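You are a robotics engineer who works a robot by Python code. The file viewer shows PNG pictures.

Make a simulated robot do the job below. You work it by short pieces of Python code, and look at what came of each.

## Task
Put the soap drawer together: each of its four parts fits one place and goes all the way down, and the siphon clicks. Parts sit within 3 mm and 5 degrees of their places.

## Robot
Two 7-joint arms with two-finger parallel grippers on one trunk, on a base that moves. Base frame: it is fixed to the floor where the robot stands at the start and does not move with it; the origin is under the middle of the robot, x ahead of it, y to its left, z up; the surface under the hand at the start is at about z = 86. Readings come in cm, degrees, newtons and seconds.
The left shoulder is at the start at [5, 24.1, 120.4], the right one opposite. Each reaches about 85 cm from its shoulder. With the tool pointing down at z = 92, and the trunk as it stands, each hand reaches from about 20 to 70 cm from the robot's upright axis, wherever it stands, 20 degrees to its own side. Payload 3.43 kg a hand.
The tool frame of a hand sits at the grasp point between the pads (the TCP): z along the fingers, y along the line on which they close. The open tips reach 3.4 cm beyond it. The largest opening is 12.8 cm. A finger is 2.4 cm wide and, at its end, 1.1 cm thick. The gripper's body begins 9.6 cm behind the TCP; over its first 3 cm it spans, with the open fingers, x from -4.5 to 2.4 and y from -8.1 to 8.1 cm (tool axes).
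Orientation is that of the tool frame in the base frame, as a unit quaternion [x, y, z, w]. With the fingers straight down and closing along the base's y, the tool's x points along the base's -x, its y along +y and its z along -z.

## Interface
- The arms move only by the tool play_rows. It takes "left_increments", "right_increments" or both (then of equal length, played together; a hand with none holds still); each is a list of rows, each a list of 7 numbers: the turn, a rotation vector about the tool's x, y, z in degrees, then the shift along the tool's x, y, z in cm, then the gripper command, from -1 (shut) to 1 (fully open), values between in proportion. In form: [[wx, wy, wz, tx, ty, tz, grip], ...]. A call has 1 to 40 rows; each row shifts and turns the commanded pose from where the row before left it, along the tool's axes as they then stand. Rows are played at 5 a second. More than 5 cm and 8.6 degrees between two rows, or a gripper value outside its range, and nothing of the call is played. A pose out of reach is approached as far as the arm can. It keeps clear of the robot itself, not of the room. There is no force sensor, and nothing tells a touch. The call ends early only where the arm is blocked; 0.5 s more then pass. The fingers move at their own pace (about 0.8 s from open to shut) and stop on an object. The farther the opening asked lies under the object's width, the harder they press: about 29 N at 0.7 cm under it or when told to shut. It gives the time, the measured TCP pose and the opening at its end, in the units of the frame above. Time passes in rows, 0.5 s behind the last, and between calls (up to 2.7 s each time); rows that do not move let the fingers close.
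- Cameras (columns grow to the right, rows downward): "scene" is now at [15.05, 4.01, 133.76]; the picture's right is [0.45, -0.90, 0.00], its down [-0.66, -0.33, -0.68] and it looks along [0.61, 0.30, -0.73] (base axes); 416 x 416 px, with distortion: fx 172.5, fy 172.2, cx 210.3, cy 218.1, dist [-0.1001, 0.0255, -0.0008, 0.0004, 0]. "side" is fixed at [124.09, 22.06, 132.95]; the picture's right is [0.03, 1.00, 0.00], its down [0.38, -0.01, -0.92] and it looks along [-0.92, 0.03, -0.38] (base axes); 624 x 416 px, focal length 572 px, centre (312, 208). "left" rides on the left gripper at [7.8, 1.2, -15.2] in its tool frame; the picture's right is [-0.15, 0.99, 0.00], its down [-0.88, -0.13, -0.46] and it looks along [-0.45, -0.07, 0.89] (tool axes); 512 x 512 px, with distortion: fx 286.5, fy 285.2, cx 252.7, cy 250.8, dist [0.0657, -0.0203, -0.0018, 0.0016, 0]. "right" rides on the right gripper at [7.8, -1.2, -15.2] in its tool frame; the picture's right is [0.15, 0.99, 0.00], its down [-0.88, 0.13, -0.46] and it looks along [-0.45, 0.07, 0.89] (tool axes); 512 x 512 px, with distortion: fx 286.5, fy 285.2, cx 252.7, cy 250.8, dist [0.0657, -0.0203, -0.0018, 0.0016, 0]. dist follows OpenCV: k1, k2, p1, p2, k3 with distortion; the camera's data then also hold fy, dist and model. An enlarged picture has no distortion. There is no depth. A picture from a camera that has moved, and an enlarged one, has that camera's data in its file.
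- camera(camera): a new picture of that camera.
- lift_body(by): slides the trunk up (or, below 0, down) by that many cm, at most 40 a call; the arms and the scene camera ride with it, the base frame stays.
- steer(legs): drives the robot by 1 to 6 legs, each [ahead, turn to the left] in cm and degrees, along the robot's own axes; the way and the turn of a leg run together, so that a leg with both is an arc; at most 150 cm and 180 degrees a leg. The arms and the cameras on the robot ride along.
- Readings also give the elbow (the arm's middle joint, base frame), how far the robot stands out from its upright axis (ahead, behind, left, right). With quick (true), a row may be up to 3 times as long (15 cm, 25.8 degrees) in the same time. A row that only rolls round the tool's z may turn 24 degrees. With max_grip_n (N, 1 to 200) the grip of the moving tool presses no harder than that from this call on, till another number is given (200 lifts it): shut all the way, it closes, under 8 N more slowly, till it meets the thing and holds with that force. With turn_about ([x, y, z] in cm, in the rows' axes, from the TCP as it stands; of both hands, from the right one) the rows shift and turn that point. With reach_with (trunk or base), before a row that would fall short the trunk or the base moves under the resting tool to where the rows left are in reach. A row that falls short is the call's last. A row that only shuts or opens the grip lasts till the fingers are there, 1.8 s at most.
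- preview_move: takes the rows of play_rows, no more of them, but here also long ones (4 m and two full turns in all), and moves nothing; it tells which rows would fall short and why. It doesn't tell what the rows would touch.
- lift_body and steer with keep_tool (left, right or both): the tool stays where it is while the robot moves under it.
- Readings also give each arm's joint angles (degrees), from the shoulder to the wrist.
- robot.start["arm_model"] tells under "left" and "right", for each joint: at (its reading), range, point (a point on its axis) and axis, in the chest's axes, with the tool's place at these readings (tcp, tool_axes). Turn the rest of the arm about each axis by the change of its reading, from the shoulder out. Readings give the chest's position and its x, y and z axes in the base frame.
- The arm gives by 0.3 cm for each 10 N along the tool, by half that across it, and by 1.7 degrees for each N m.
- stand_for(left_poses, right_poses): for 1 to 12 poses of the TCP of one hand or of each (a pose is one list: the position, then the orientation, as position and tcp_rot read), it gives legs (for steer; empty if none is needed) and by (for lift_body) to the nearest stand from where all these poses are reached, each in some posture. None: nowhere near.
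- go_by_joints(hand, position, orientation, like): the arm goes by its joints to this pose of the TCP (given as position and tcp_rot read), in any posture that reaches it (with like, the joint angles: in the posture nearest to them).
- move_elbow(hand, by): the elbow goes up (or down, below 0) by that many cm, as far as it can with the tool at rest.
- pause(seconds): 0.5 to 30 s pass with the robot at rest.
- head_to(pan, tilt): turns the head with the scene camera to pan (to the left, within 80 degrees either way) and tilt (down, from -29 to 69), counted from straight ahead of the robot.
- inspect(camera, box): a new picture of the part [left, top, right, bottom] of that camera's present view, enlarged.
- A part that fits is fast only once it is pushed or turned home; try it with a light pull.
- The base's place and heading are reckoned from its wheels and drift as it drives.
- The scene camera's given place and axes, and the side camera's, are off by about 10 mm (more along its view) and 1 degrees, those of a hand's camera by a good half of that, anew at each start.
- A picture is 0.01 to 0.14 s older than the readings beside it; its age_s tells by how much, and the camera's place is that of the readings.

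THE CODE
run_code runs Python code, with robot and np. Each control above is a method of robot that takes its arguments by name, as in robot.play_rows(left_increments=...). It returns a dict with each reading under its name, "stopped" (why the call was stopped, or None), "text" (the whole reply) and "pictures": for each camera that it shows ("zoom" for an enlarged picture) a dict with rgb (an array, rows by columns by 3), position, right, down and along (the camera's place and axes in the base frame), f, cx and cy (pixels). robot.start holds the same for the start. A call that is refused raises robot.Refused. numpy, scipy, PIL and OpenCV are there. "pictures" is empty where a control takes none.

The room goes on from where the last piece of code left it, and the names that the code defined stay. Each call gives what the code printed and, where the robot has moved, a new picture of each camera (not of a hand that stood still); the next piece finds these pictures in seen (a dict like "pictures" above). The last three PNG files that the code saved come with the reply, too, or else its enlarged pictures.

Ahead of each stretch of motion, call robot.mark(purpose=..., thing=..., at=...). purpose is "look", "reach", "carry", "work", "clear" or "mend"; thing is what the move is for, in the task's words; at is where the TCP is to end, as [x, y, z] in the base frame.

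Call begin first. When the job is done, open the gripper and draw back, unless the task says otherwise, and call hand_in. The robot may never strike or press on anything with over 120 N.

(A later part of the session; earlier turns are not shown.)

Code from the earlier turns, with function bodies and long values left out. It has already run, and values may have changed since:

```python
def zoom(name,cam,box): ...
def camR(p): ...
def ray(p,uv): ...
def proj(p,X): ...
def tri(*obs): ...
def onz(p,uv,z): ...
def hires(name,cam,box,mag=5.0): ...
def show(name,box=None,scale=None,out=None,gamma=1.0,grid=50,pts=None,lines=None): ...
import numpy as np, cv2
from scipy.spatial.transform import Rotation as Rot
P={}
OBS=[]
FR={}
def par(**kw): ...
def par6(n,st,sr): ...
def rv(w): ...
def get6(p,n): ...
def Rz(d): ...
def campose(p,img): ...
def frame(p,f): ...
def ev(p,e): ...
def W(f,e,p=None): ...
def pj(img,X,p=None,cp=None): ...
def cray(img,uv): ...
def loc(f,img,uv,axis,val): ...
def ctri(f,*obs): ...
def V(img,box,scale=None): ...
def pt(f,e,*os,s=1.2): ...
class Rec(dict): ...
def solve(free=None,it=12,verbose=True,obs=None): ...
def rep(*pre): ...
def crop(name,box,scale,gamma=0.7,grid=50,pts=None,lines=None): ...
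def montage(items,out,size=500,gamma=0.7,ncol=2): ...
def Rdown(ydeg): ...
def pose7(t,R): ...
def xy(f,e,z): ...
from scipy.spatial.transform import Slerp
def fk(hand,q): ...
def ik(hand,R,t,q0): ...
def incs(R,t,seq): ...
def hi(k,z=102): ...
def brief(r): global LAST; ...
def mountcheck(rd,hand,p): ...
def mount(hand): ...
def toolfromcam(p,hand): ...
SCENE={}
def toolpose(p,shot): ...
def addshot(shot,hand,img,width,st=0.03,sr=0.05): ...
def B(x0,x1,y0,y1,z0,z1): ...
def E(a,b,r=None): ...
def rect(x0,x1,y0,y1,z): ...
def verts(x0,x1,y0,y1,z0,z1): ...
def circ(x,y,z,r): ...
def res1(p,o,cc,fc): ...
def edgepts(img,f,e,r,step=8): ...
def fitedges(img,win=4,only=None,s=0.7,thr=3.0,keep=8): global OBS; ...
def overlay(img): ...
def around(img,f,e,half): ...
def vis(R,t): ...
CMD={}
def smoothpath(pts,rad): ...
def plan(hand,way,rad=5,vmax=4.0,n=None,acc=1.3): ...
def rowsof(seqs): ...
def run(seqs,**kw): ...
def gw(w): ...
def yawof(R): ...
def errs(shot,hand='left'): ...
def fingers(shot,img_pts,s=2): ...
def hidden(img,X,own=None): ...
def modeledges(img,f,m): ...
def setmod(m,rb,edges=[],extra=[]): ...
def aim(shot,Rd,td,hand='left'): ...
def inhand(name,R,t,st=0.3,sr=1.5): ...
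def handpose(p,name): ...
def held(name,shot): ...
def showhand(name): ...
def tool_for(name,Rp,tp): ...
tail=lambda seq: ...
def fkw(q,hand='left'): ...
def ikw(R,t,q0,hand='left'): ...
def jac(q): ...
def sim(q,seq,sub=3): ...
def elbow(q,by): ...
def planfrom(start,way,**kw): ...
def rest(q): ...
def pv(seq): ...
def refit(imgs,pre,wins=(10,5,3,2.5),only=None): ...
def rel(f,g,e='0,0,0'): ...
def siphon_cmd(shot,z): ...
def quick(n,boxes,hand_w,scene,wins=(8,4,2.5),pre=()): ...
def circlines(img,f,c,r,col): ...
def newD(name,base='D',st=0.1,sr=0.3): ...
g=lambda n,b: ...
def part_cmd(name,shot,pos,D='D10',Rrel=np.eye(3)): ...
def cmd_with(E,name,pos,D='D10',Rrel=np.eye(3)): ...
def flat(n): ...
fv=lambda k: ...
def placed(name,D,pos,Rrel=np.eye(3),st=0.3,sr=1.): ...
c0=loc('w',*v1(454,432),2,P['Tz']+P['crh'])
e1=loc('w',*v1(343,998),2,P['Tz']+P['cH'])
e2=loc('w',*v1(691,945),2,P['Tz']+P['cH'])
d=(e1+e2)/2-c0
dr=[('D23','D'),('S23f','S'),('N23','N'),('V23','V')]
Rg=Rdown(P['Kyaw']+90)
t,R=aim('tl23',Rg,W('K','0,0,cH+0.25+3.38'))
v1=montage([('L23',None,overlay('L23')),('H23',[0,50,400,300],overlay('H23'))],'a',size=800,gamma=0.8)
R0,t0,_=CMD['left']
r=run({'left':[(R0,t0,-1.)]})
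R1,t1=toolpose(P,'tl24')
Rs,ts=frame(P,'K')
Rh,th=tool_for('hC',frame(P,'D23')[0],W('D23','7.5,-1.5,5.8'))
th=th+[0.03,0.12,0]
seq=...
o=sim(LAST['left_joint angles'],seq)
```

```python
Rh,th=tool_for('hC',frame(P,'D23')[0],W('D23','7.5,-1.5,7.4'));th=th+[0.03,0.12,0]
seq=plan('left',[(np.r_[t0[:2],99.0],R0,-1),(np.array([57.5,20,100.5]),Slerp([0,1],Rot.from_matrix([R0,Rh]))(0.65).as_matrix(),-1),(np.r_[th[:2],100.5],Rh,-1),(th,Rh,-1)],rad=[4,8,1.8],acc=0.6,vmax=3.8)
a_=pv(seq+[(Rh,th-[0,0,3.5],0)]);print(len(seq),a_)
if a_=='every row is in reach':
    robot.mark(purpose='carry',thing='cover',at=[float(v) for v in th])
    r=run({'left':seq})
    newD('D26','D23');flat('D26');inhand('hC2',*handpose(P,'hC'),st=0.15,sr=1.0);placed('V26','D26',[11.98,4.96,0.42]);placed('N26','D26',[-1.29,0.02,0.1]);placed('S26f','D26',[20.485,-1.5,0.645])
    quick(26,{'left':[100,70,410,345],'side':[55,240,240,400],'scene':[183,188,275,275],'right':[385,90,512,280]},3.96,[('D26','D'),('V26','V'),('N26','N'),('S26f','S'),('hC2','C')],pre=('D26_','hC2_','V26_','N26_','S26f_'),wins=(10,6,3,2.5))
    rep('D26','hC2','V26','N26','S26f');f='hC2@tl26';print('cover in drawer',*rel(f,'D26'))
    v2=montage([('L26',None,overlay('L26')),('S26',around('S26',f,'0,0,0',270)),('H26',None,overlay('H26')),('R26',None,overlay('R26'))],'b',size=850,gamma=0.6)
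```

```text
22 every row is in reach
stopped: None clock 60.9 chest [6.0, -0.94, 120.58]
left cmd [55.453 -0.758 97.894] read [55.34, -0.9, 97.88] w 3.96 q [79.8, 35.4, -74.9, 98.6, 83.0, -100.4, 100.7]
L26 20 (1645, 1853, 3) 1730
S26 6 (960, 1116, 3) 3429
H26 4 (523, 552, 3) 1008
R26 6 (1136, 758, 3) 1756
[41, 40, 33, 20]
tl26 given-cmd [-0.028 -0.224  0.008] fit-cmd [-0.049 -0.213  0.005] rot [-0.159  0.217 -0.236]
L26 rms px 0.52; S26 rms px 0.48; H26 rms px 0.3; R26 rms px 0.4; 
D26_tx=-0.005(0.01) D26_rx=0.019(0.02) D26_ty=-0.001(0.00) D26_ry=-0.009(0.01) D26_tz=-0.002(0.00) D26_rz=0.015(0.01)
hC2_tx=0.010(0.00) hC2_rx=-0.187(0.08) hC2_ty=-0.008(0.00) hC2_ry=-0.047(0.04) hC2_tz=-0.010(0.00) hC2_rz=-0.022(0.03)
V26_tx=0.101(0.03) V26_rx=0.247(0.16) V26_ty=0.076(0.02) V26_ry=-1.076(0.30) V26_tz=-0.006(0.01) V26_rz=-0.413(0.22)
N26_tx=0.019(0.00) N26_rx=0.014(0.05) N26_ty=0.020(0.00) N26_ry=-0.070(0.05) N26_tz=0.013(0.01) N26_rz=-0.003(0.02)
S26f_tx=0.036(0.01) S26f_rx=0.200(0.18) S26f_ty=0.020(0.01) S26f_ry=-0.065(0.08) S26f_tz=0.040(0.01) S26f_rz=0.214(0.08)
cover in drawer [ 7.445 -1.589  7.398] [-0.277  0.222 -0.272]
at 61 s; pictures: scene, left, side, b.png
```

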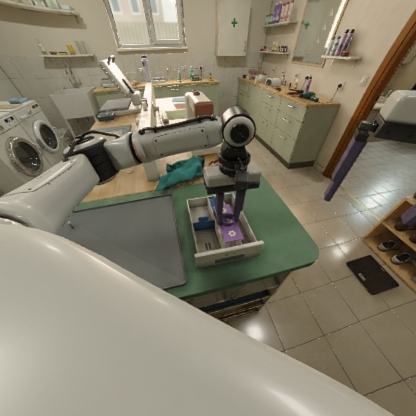

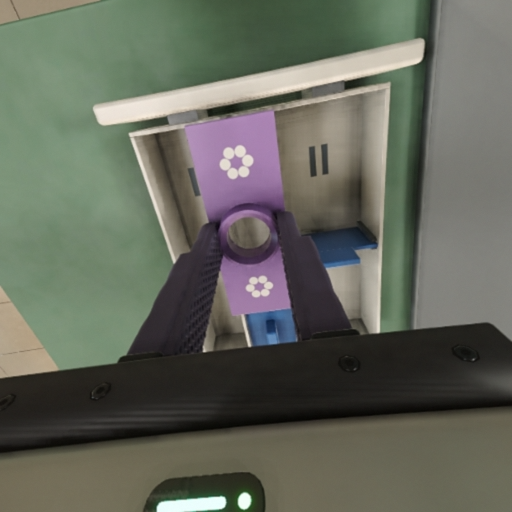

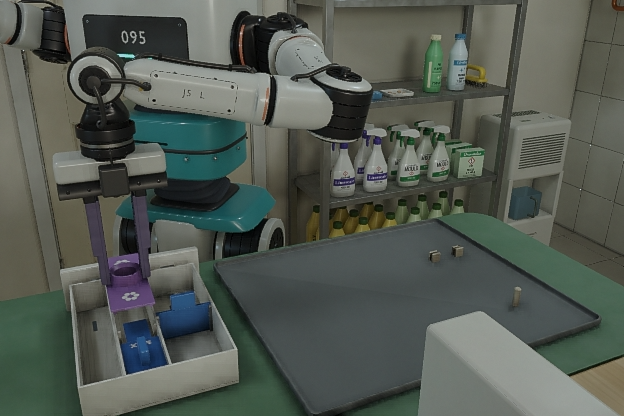

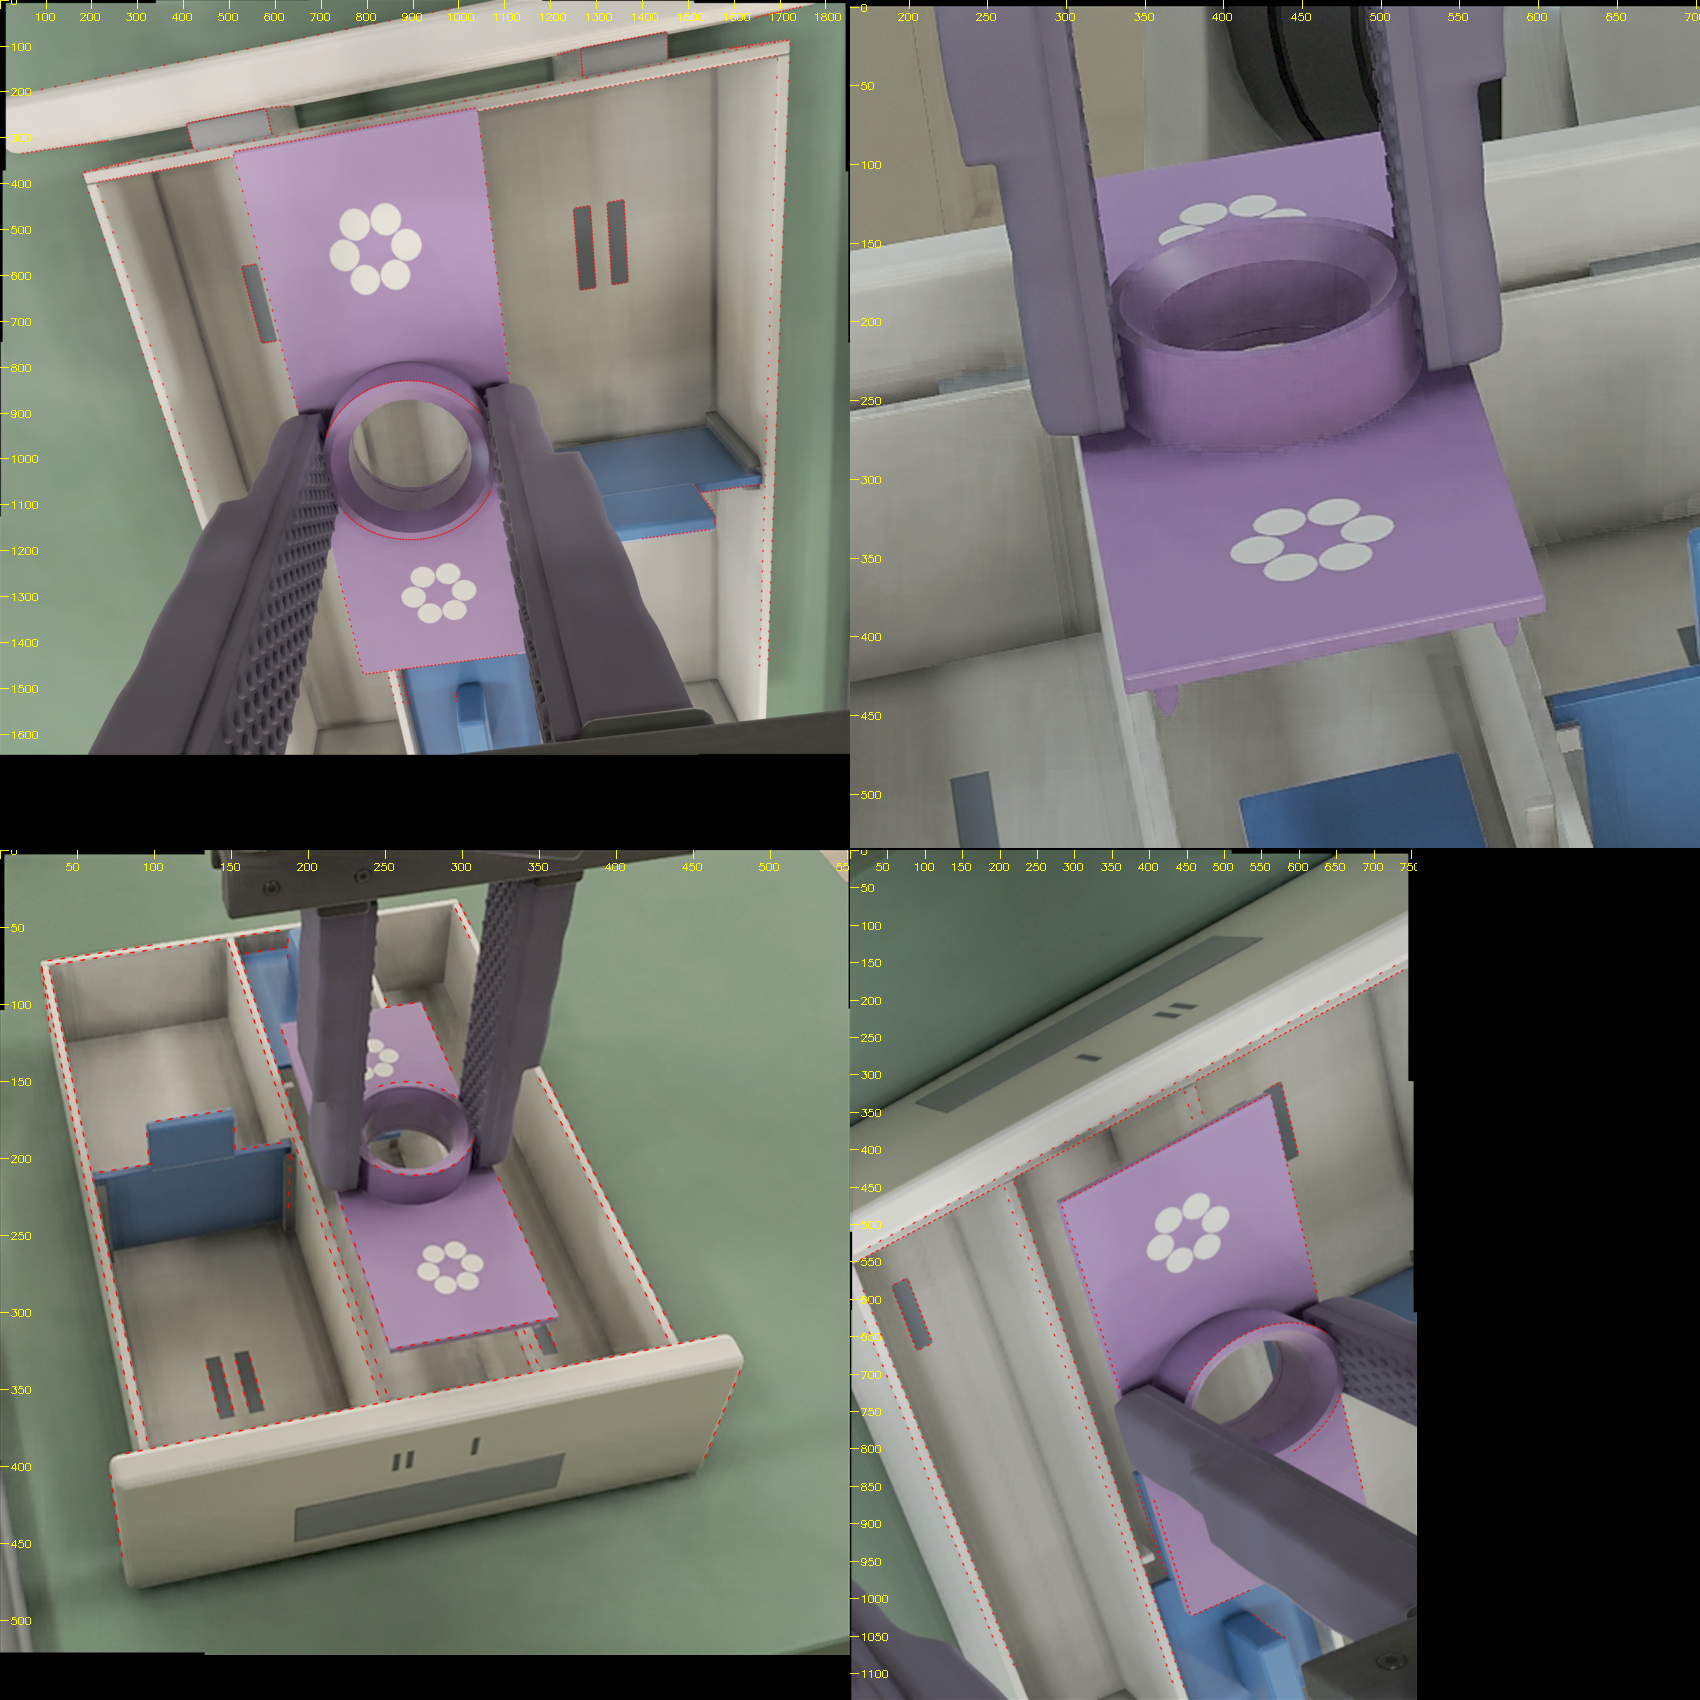

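```python
m1=montage([('S26',around('S26',f,'7.1,-2.2,0.2',30)),('S26',around('S26',f,'7.1,2.2,0.2',30)),('L7',[390,480,510,600]),('L7',[790,400,910,520])],'a',size=550,gamma=0.7)
print([loc(f,*v2(*p),2,-0.1) for p in [(1170,714),(1506,646)]])
print([loc('C',*z_,2,-0.1) for z_ in [('R0',(1651,537)),('L0',(1517.5,868)),('L0',(1146,1050)),('L4',(1728,703)),('L1',(2227,72))]])
```

```text
[array([ 7.033, -2.174, -0.1  ]), array([ 7.005,  2.165, -0.1  ])]
[array([-6.944, -2.533, -0.1  ]), array([-6.96 , -2.542, -0.1  ]), array([ 7.376, -2.561, -0.1  ]), array([-6.961, -2.608, -0.1  ]), array([-6.941, -2.587, -0.1  ])]
at 61 s; pictures: a.png
```

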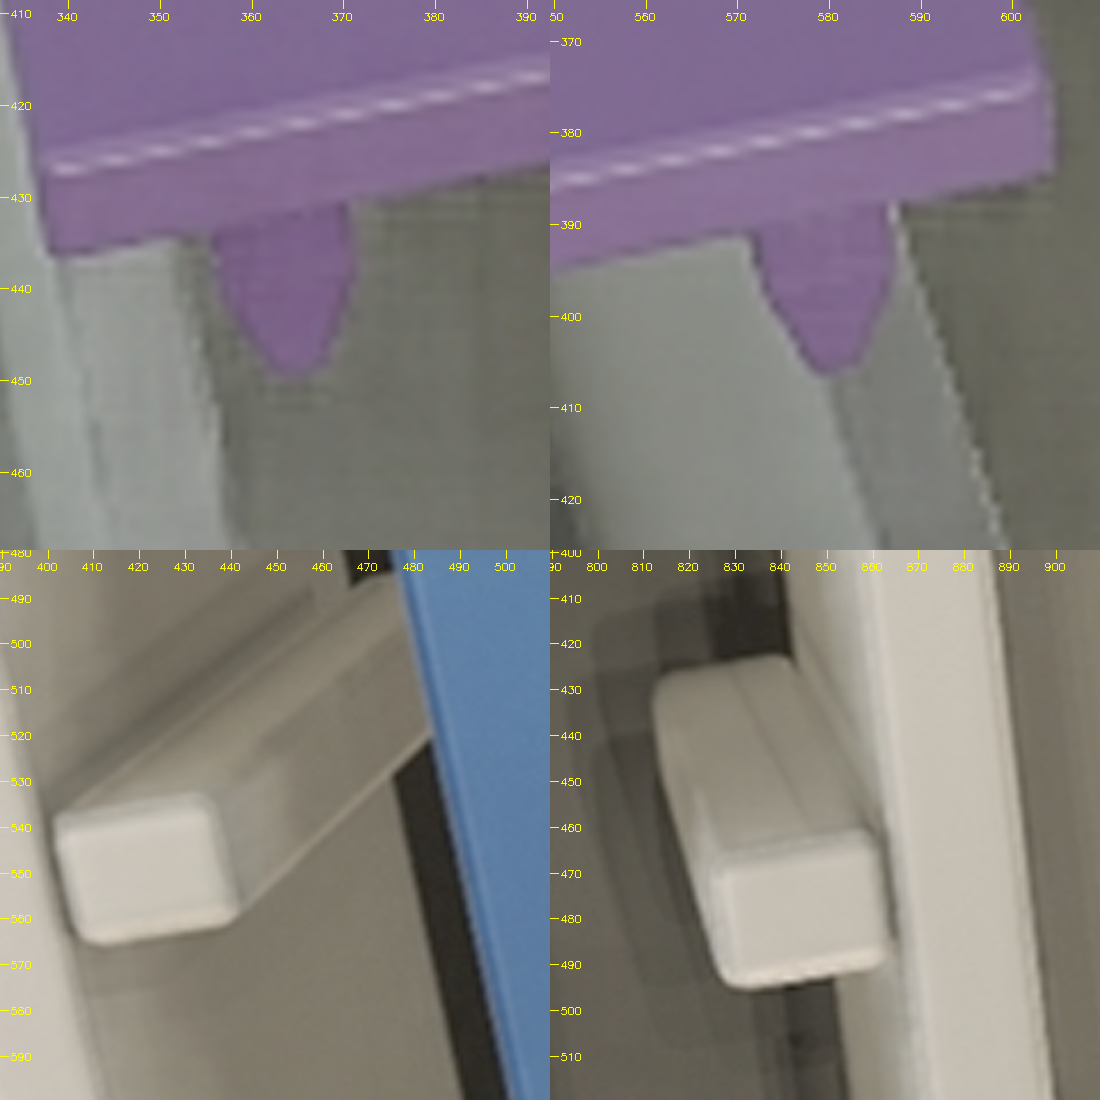

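```python
sp=[loc('D',*m1(*p),2,P['dH'])[0] for p in [(120,808),(790,848),(160,937),(810,978)]];print(sp)
ac=(np.mean(sp[:2])+0.3)/2;print(ac)
seq=[]
for z in (7.0,6.3,5.65,5.2,4.9,4.7):
    t,R=part_cmd('hC2','tl26',[ac,-1.495,z],'D26');seq.append((R,t,-1))
robot.mark(purpose='carry',thing='cover',at=[float(v) for v in part_cmd('hC2','tl26',[ac,-1.5,4.39],'D26')[0]])
r=run({'left':seq})
newD('D27','D26');flat('D27');inhand('hC3',*handpose(P,'hC2'),st=0.15,sr=1.0)
quick(27,{'left':[100,70,410,345],'side':[55,240,240,400]},3.96,[('D27','D'),('V26','V'),('N26','N'),('hC3','C')],pre=('D27_','hC3_'),wins=(10,6,3,2.5))
rep('D27','hC3');f='hC3@tl27';print('cover in drawer',*rel(f,'D27'))
v2=montage([('L27',None,overlay('L27')),('S27',around('S27',f,'0,0,0',270))],'b',size=850,gamma=0.6)
```

```text
[np.float64(14.591974745772438), np.float64(14.603843626118527), np.float64(14.876983038803763), np.float64(14.878449164063712)]
7.448954592972742
stopped: None clock 62.6 chest [6.0, -0.95, 120.57]
left cmd [55.414 -0.695 95.196] read [55.31, -0.88, 95.13] w 3.96 q [77.1, 35.6, -76.4, 99.0, 79.9, -98.1, 101.0]
L27 20 (1645, 1853, 3) 1730
S27 6 (960, 1116, 3) 3429
[42, 34]
tl27 given-cmd [-0.047 -0.172 -0.009] fit-cmd [-0.071 -0.148 -0.059] rot [-0.039 -0.106 -0.191]
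L27 rms px 0.6; S27 rms px 0.5; 
D27_tx=-0.000(0.00) D27_rx=-0.008(0.02) D27_ty=0.015(0.00) D27_ry=-0.013(0.01) D27_tz=-0.005(0.00) D27_rz=0.038(0.01)
hC3_tx=0.004(0.00) hC3_rx=0.022(0.11) hC3_ty=0.003(0.00) hC3_ry=-0.045(0.04) hC3_tz=-0.003(0.00) hC3_rz=0.017(0.03)
cover in drawer [ 7.483 -1.436  4.639] [ 0.026 -0.377  0.023]
at 63 s; pictures: scene, left, side, b.png
```

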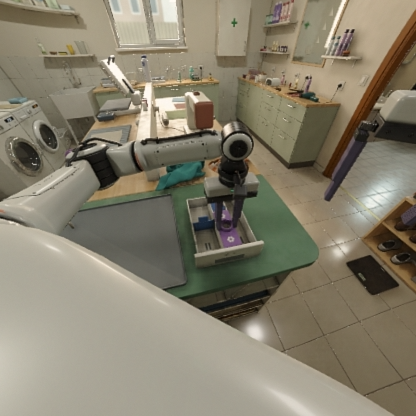

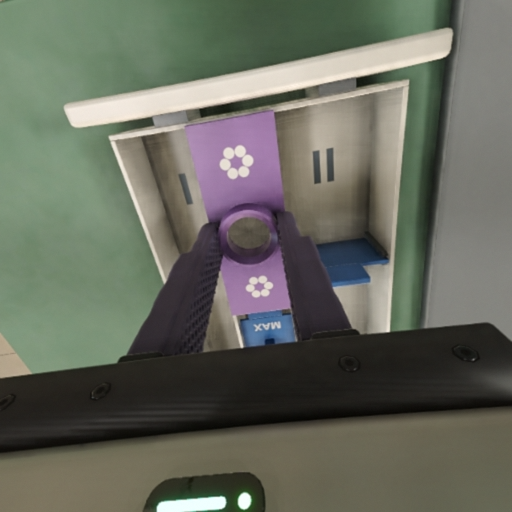

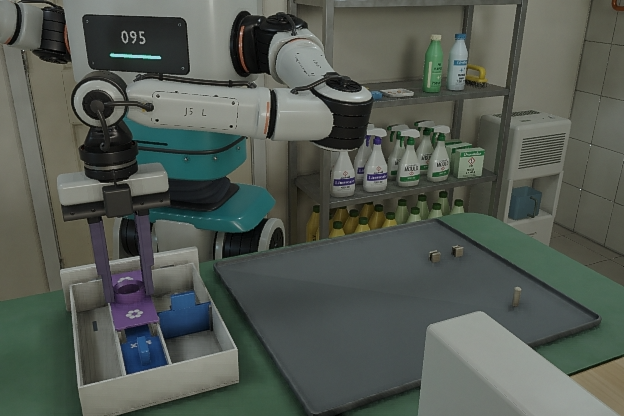

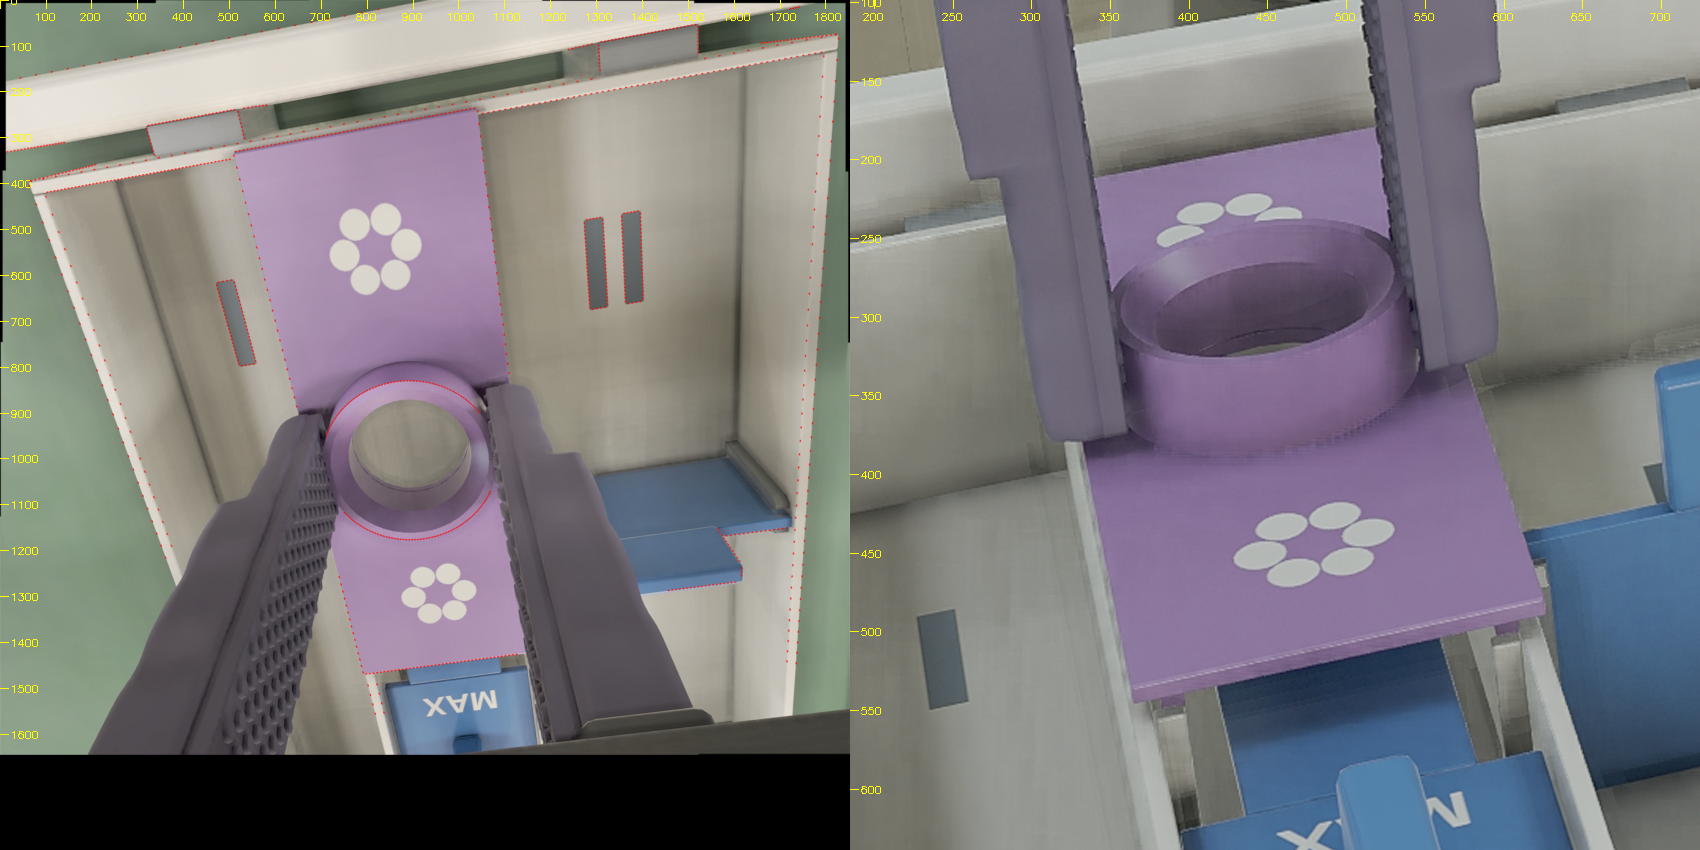

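```python
seq=[]
for z in (4.45,4.25,4.12):
    t,R=part_cmd('hC3','tl27',[ac,-1.49,z],'D27');seq.append((R,t,-1))
r=run({'left':seq})
newD('D28','D27');flat('D28');inhand('hC4',*handpose(P,'hC3'),st=0.15,sr=1.0)
quick(28,{'left':[100,70,410,345],'side':[55,240,240,400]},3.96,[('D28','D'),('V26','V'),('N26','N'),('hC4','C')],pre=('D28_','hC4_'),wins=(10,6,3,2.5))
rep('D28','hC4');f='hC4@tl28';print('cover in drawer',*rel(f,'D28'),'underside',[rel(f,'D28',e)[0][2].round(3) for e in ('cL/2,cW/2,cH-ct','cL/2,-cW/2,cH-ct','-cL/2,cW/2,cH-ct','-cL/2,-cW/2,cH-ct')],'wall top',P['dH'])
v2=montage([('L28',None,overlay('L28')),('S28',around('S28',f,'0,0,0',270))],'b',size=850,gamma=0.6)
```

```text
stopped: None clock 63.3 chest [5.95, -0.93, 120.59]
left cmd [55.428 -0.744 94.677] read [55.39, -0.83, 94.83] w 3.96 q [76.7, 35.7, -76.3, 98.5, 80.1, -97.8, 100.5]
L28 20 (1645, 1853, 3) 1730
S28 6 (960, 1116, 3) 3429
[26, 32]
tl28 given-cmd [-0.003 -0.235  0.268] fit-cmd [-0.038 -0.097  0.248] rot [-0.118 -0.027 -0.21 ]
L28 rms px 0.53; S28 rms px 0.58; 
D28_tx=0.000(0.00) D28_rx=0.003(0.02) D28_ty=0.017(0.00) D28_ry=0.011(0.01) D28_tz=0.002(0.00) D28_rz=-0.015(0.01)
hC4_tx=-0.003(0.00) hC4_rx=-0.059(0.10) hC4_ty=0.001(0.00) hC4_ry=-0.007(0.04) hC4_tz=0.008(0.00) hC4_rz=0.025(0.03)
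cover in drawer [ 7.487 -1.476  4.432] [-0.106  0.083  0.021] underside [np.float64(4.932), np.float64(4.942), np.float64(4.954), np.float64(4.964)] wall top 4.9016204839393875
at 63 s; pictures: scene, side, b.png
```

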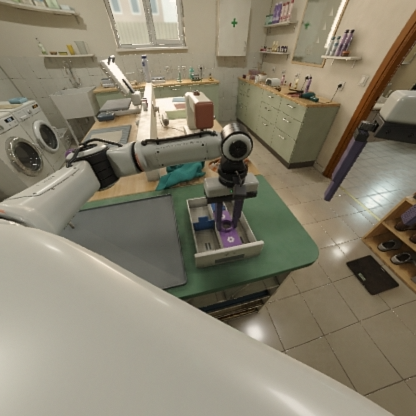

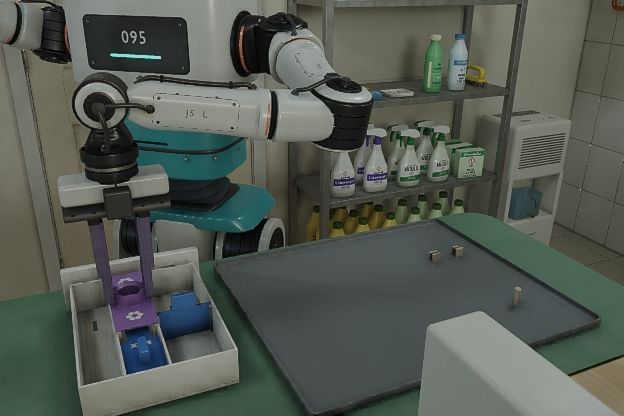

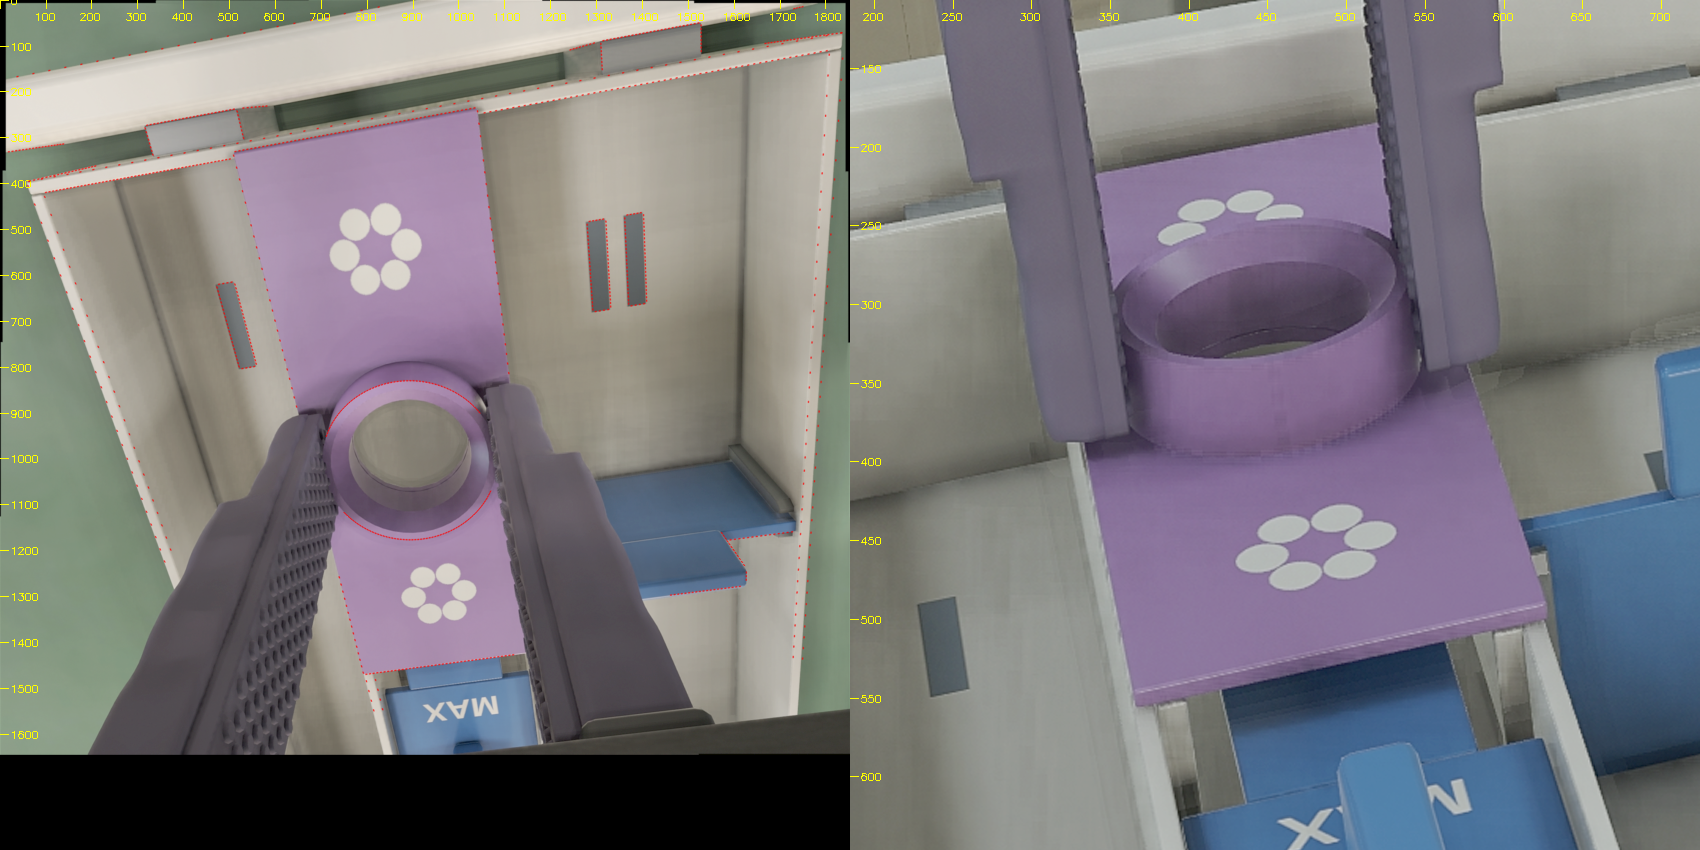

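```python
R0,t0,_=CMD['left'];tl=t0+[0,0,0.28];te=np.array([50,2,109.])
robot.mark(purpose='clear',thing='cover',at=[float(v) for v in te])
seq=[(R0,tl,-1),(R0,tl,gw(5.8))]+planfrom((R0,tl,gw(5.8)),[(tl+[0,0,4.5],R0,gw(6.4)),(tl+[0,0,7],R0,gw(8.5)),(te,R0,1.)],rad=[1,3],acc=0.9,vmax=3.5)
a_=pv(seq);print(len(seq),a_)
if a_=='every row is in reach':
    r=run({'left':seq})
    newD('D29','D28');flat('D29');placed('V29','D29',[11.98,4.96,0.42]);placed('N29','D29',[-1.29,0.02,0.1]);placed('S29f','D29',[20.485,-1.5,0.645]);placed('C29','D29',[7.46,-1.49,4.43])
    quick(29,{'left':[105,130,350,360],'side':[55,240,245,416],'scene':[183,188,275,275],'right':[365,90,512,305]},12.8,[('D29','D'),('V29','V'),('N29','N'),('S29f','S'),('C29','C')],pre=('D29_','C29_','V29_','N29_','S29f_'),wins=(10,6,3,2.5))
    for k in ('S29f','N29','V29','C29'): print(k,*rel(k,'D29'))
    print('drawer vs start',*rel('D29','D','12,0,0'))
    v2=montage([('L29',None,overlay('L29')),('S29',None),('H29',None),('R29',None,overlay('R29'))],'b',size=850,gamma=0.7)
```

```text
11 every row is in reach
stopped: None clock 66.2 chest [5.89, -0.88, 121.07]
left cmd [ 50.   2. 109.] read [50.11, 1.89, 108.92] w 12.57 q [99.4, 41.5, -79.7, 109.5, 102.4, -103.4, 109.7]
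L29 16 (1377, 1461, 3) 1721
S29 9 (1057, 1146, 3) 3429
H29 4 (523, 552, 3) 1008
R29 6 (1279, 866, 3) 1739
[53, 38, 33, 41]
tl29 given-cmd [ 0.027 -0.045 -0.042] fit-cmd [ 0.007 -0.061 -0.026] rot [-0.156  0.088 -0.108]
L29 rms px 0.53; S29 rms px 0.5; H29 rms px 0.29; R29 rms px 0.41; 
S29f [20.487 -1.494  0.661] [0.053 0.053 0.185]
N29 [-1.258  0.032  0.108] [-0.011 -0.212  0.017]
V29 [12.125  5.035  0.419] [ 0.219 -1.467  0.075]
C29 [ 7.497 -1.446  4.433] [-0.01   0.044 -0.003]
drawer vs start [12.17   0.233  0.003] [ 0.012  0.017 -0.532]
at 66 s; pictures: scene, left, side, b.png
```

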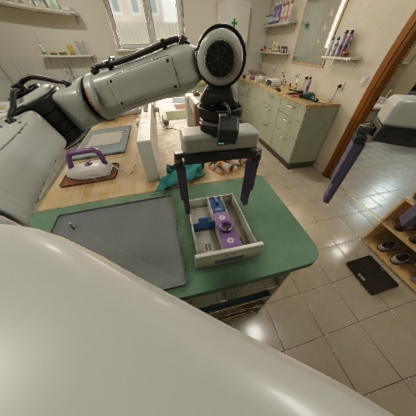

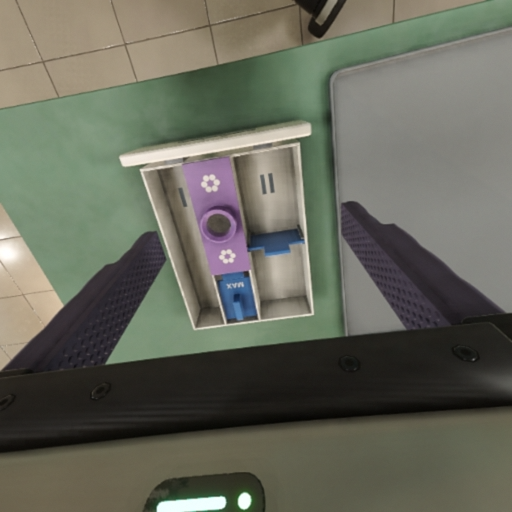

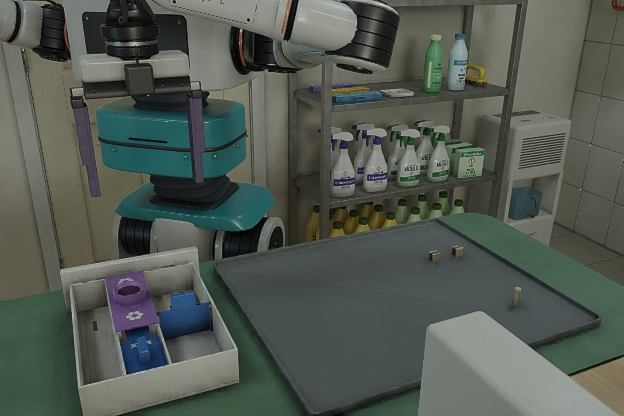

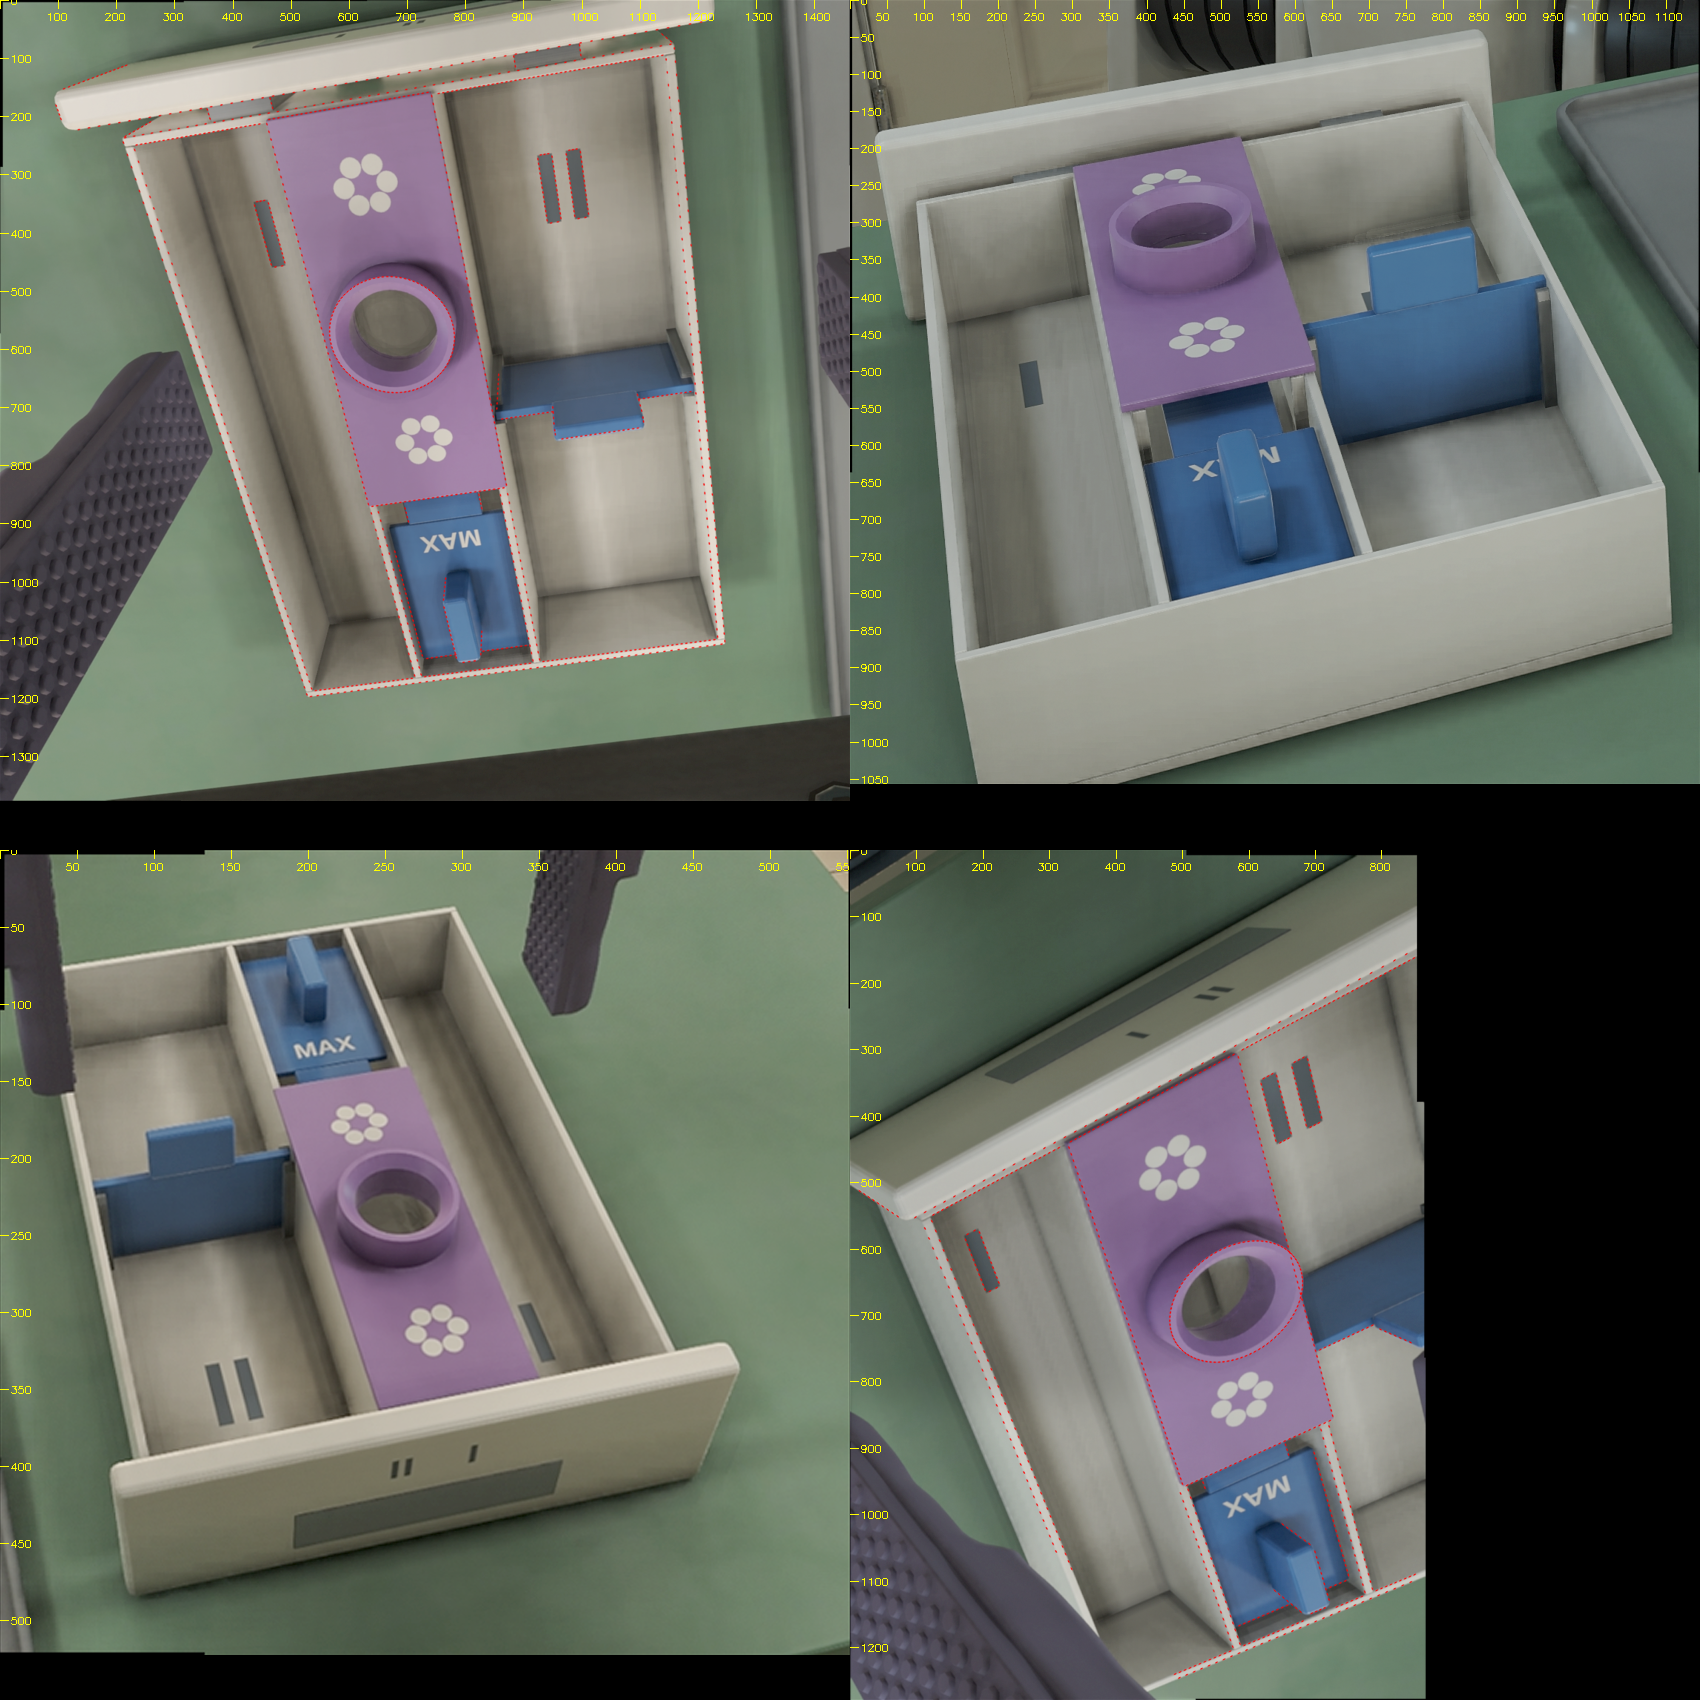

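Request:
hand_in()

```text
Handed in.
```

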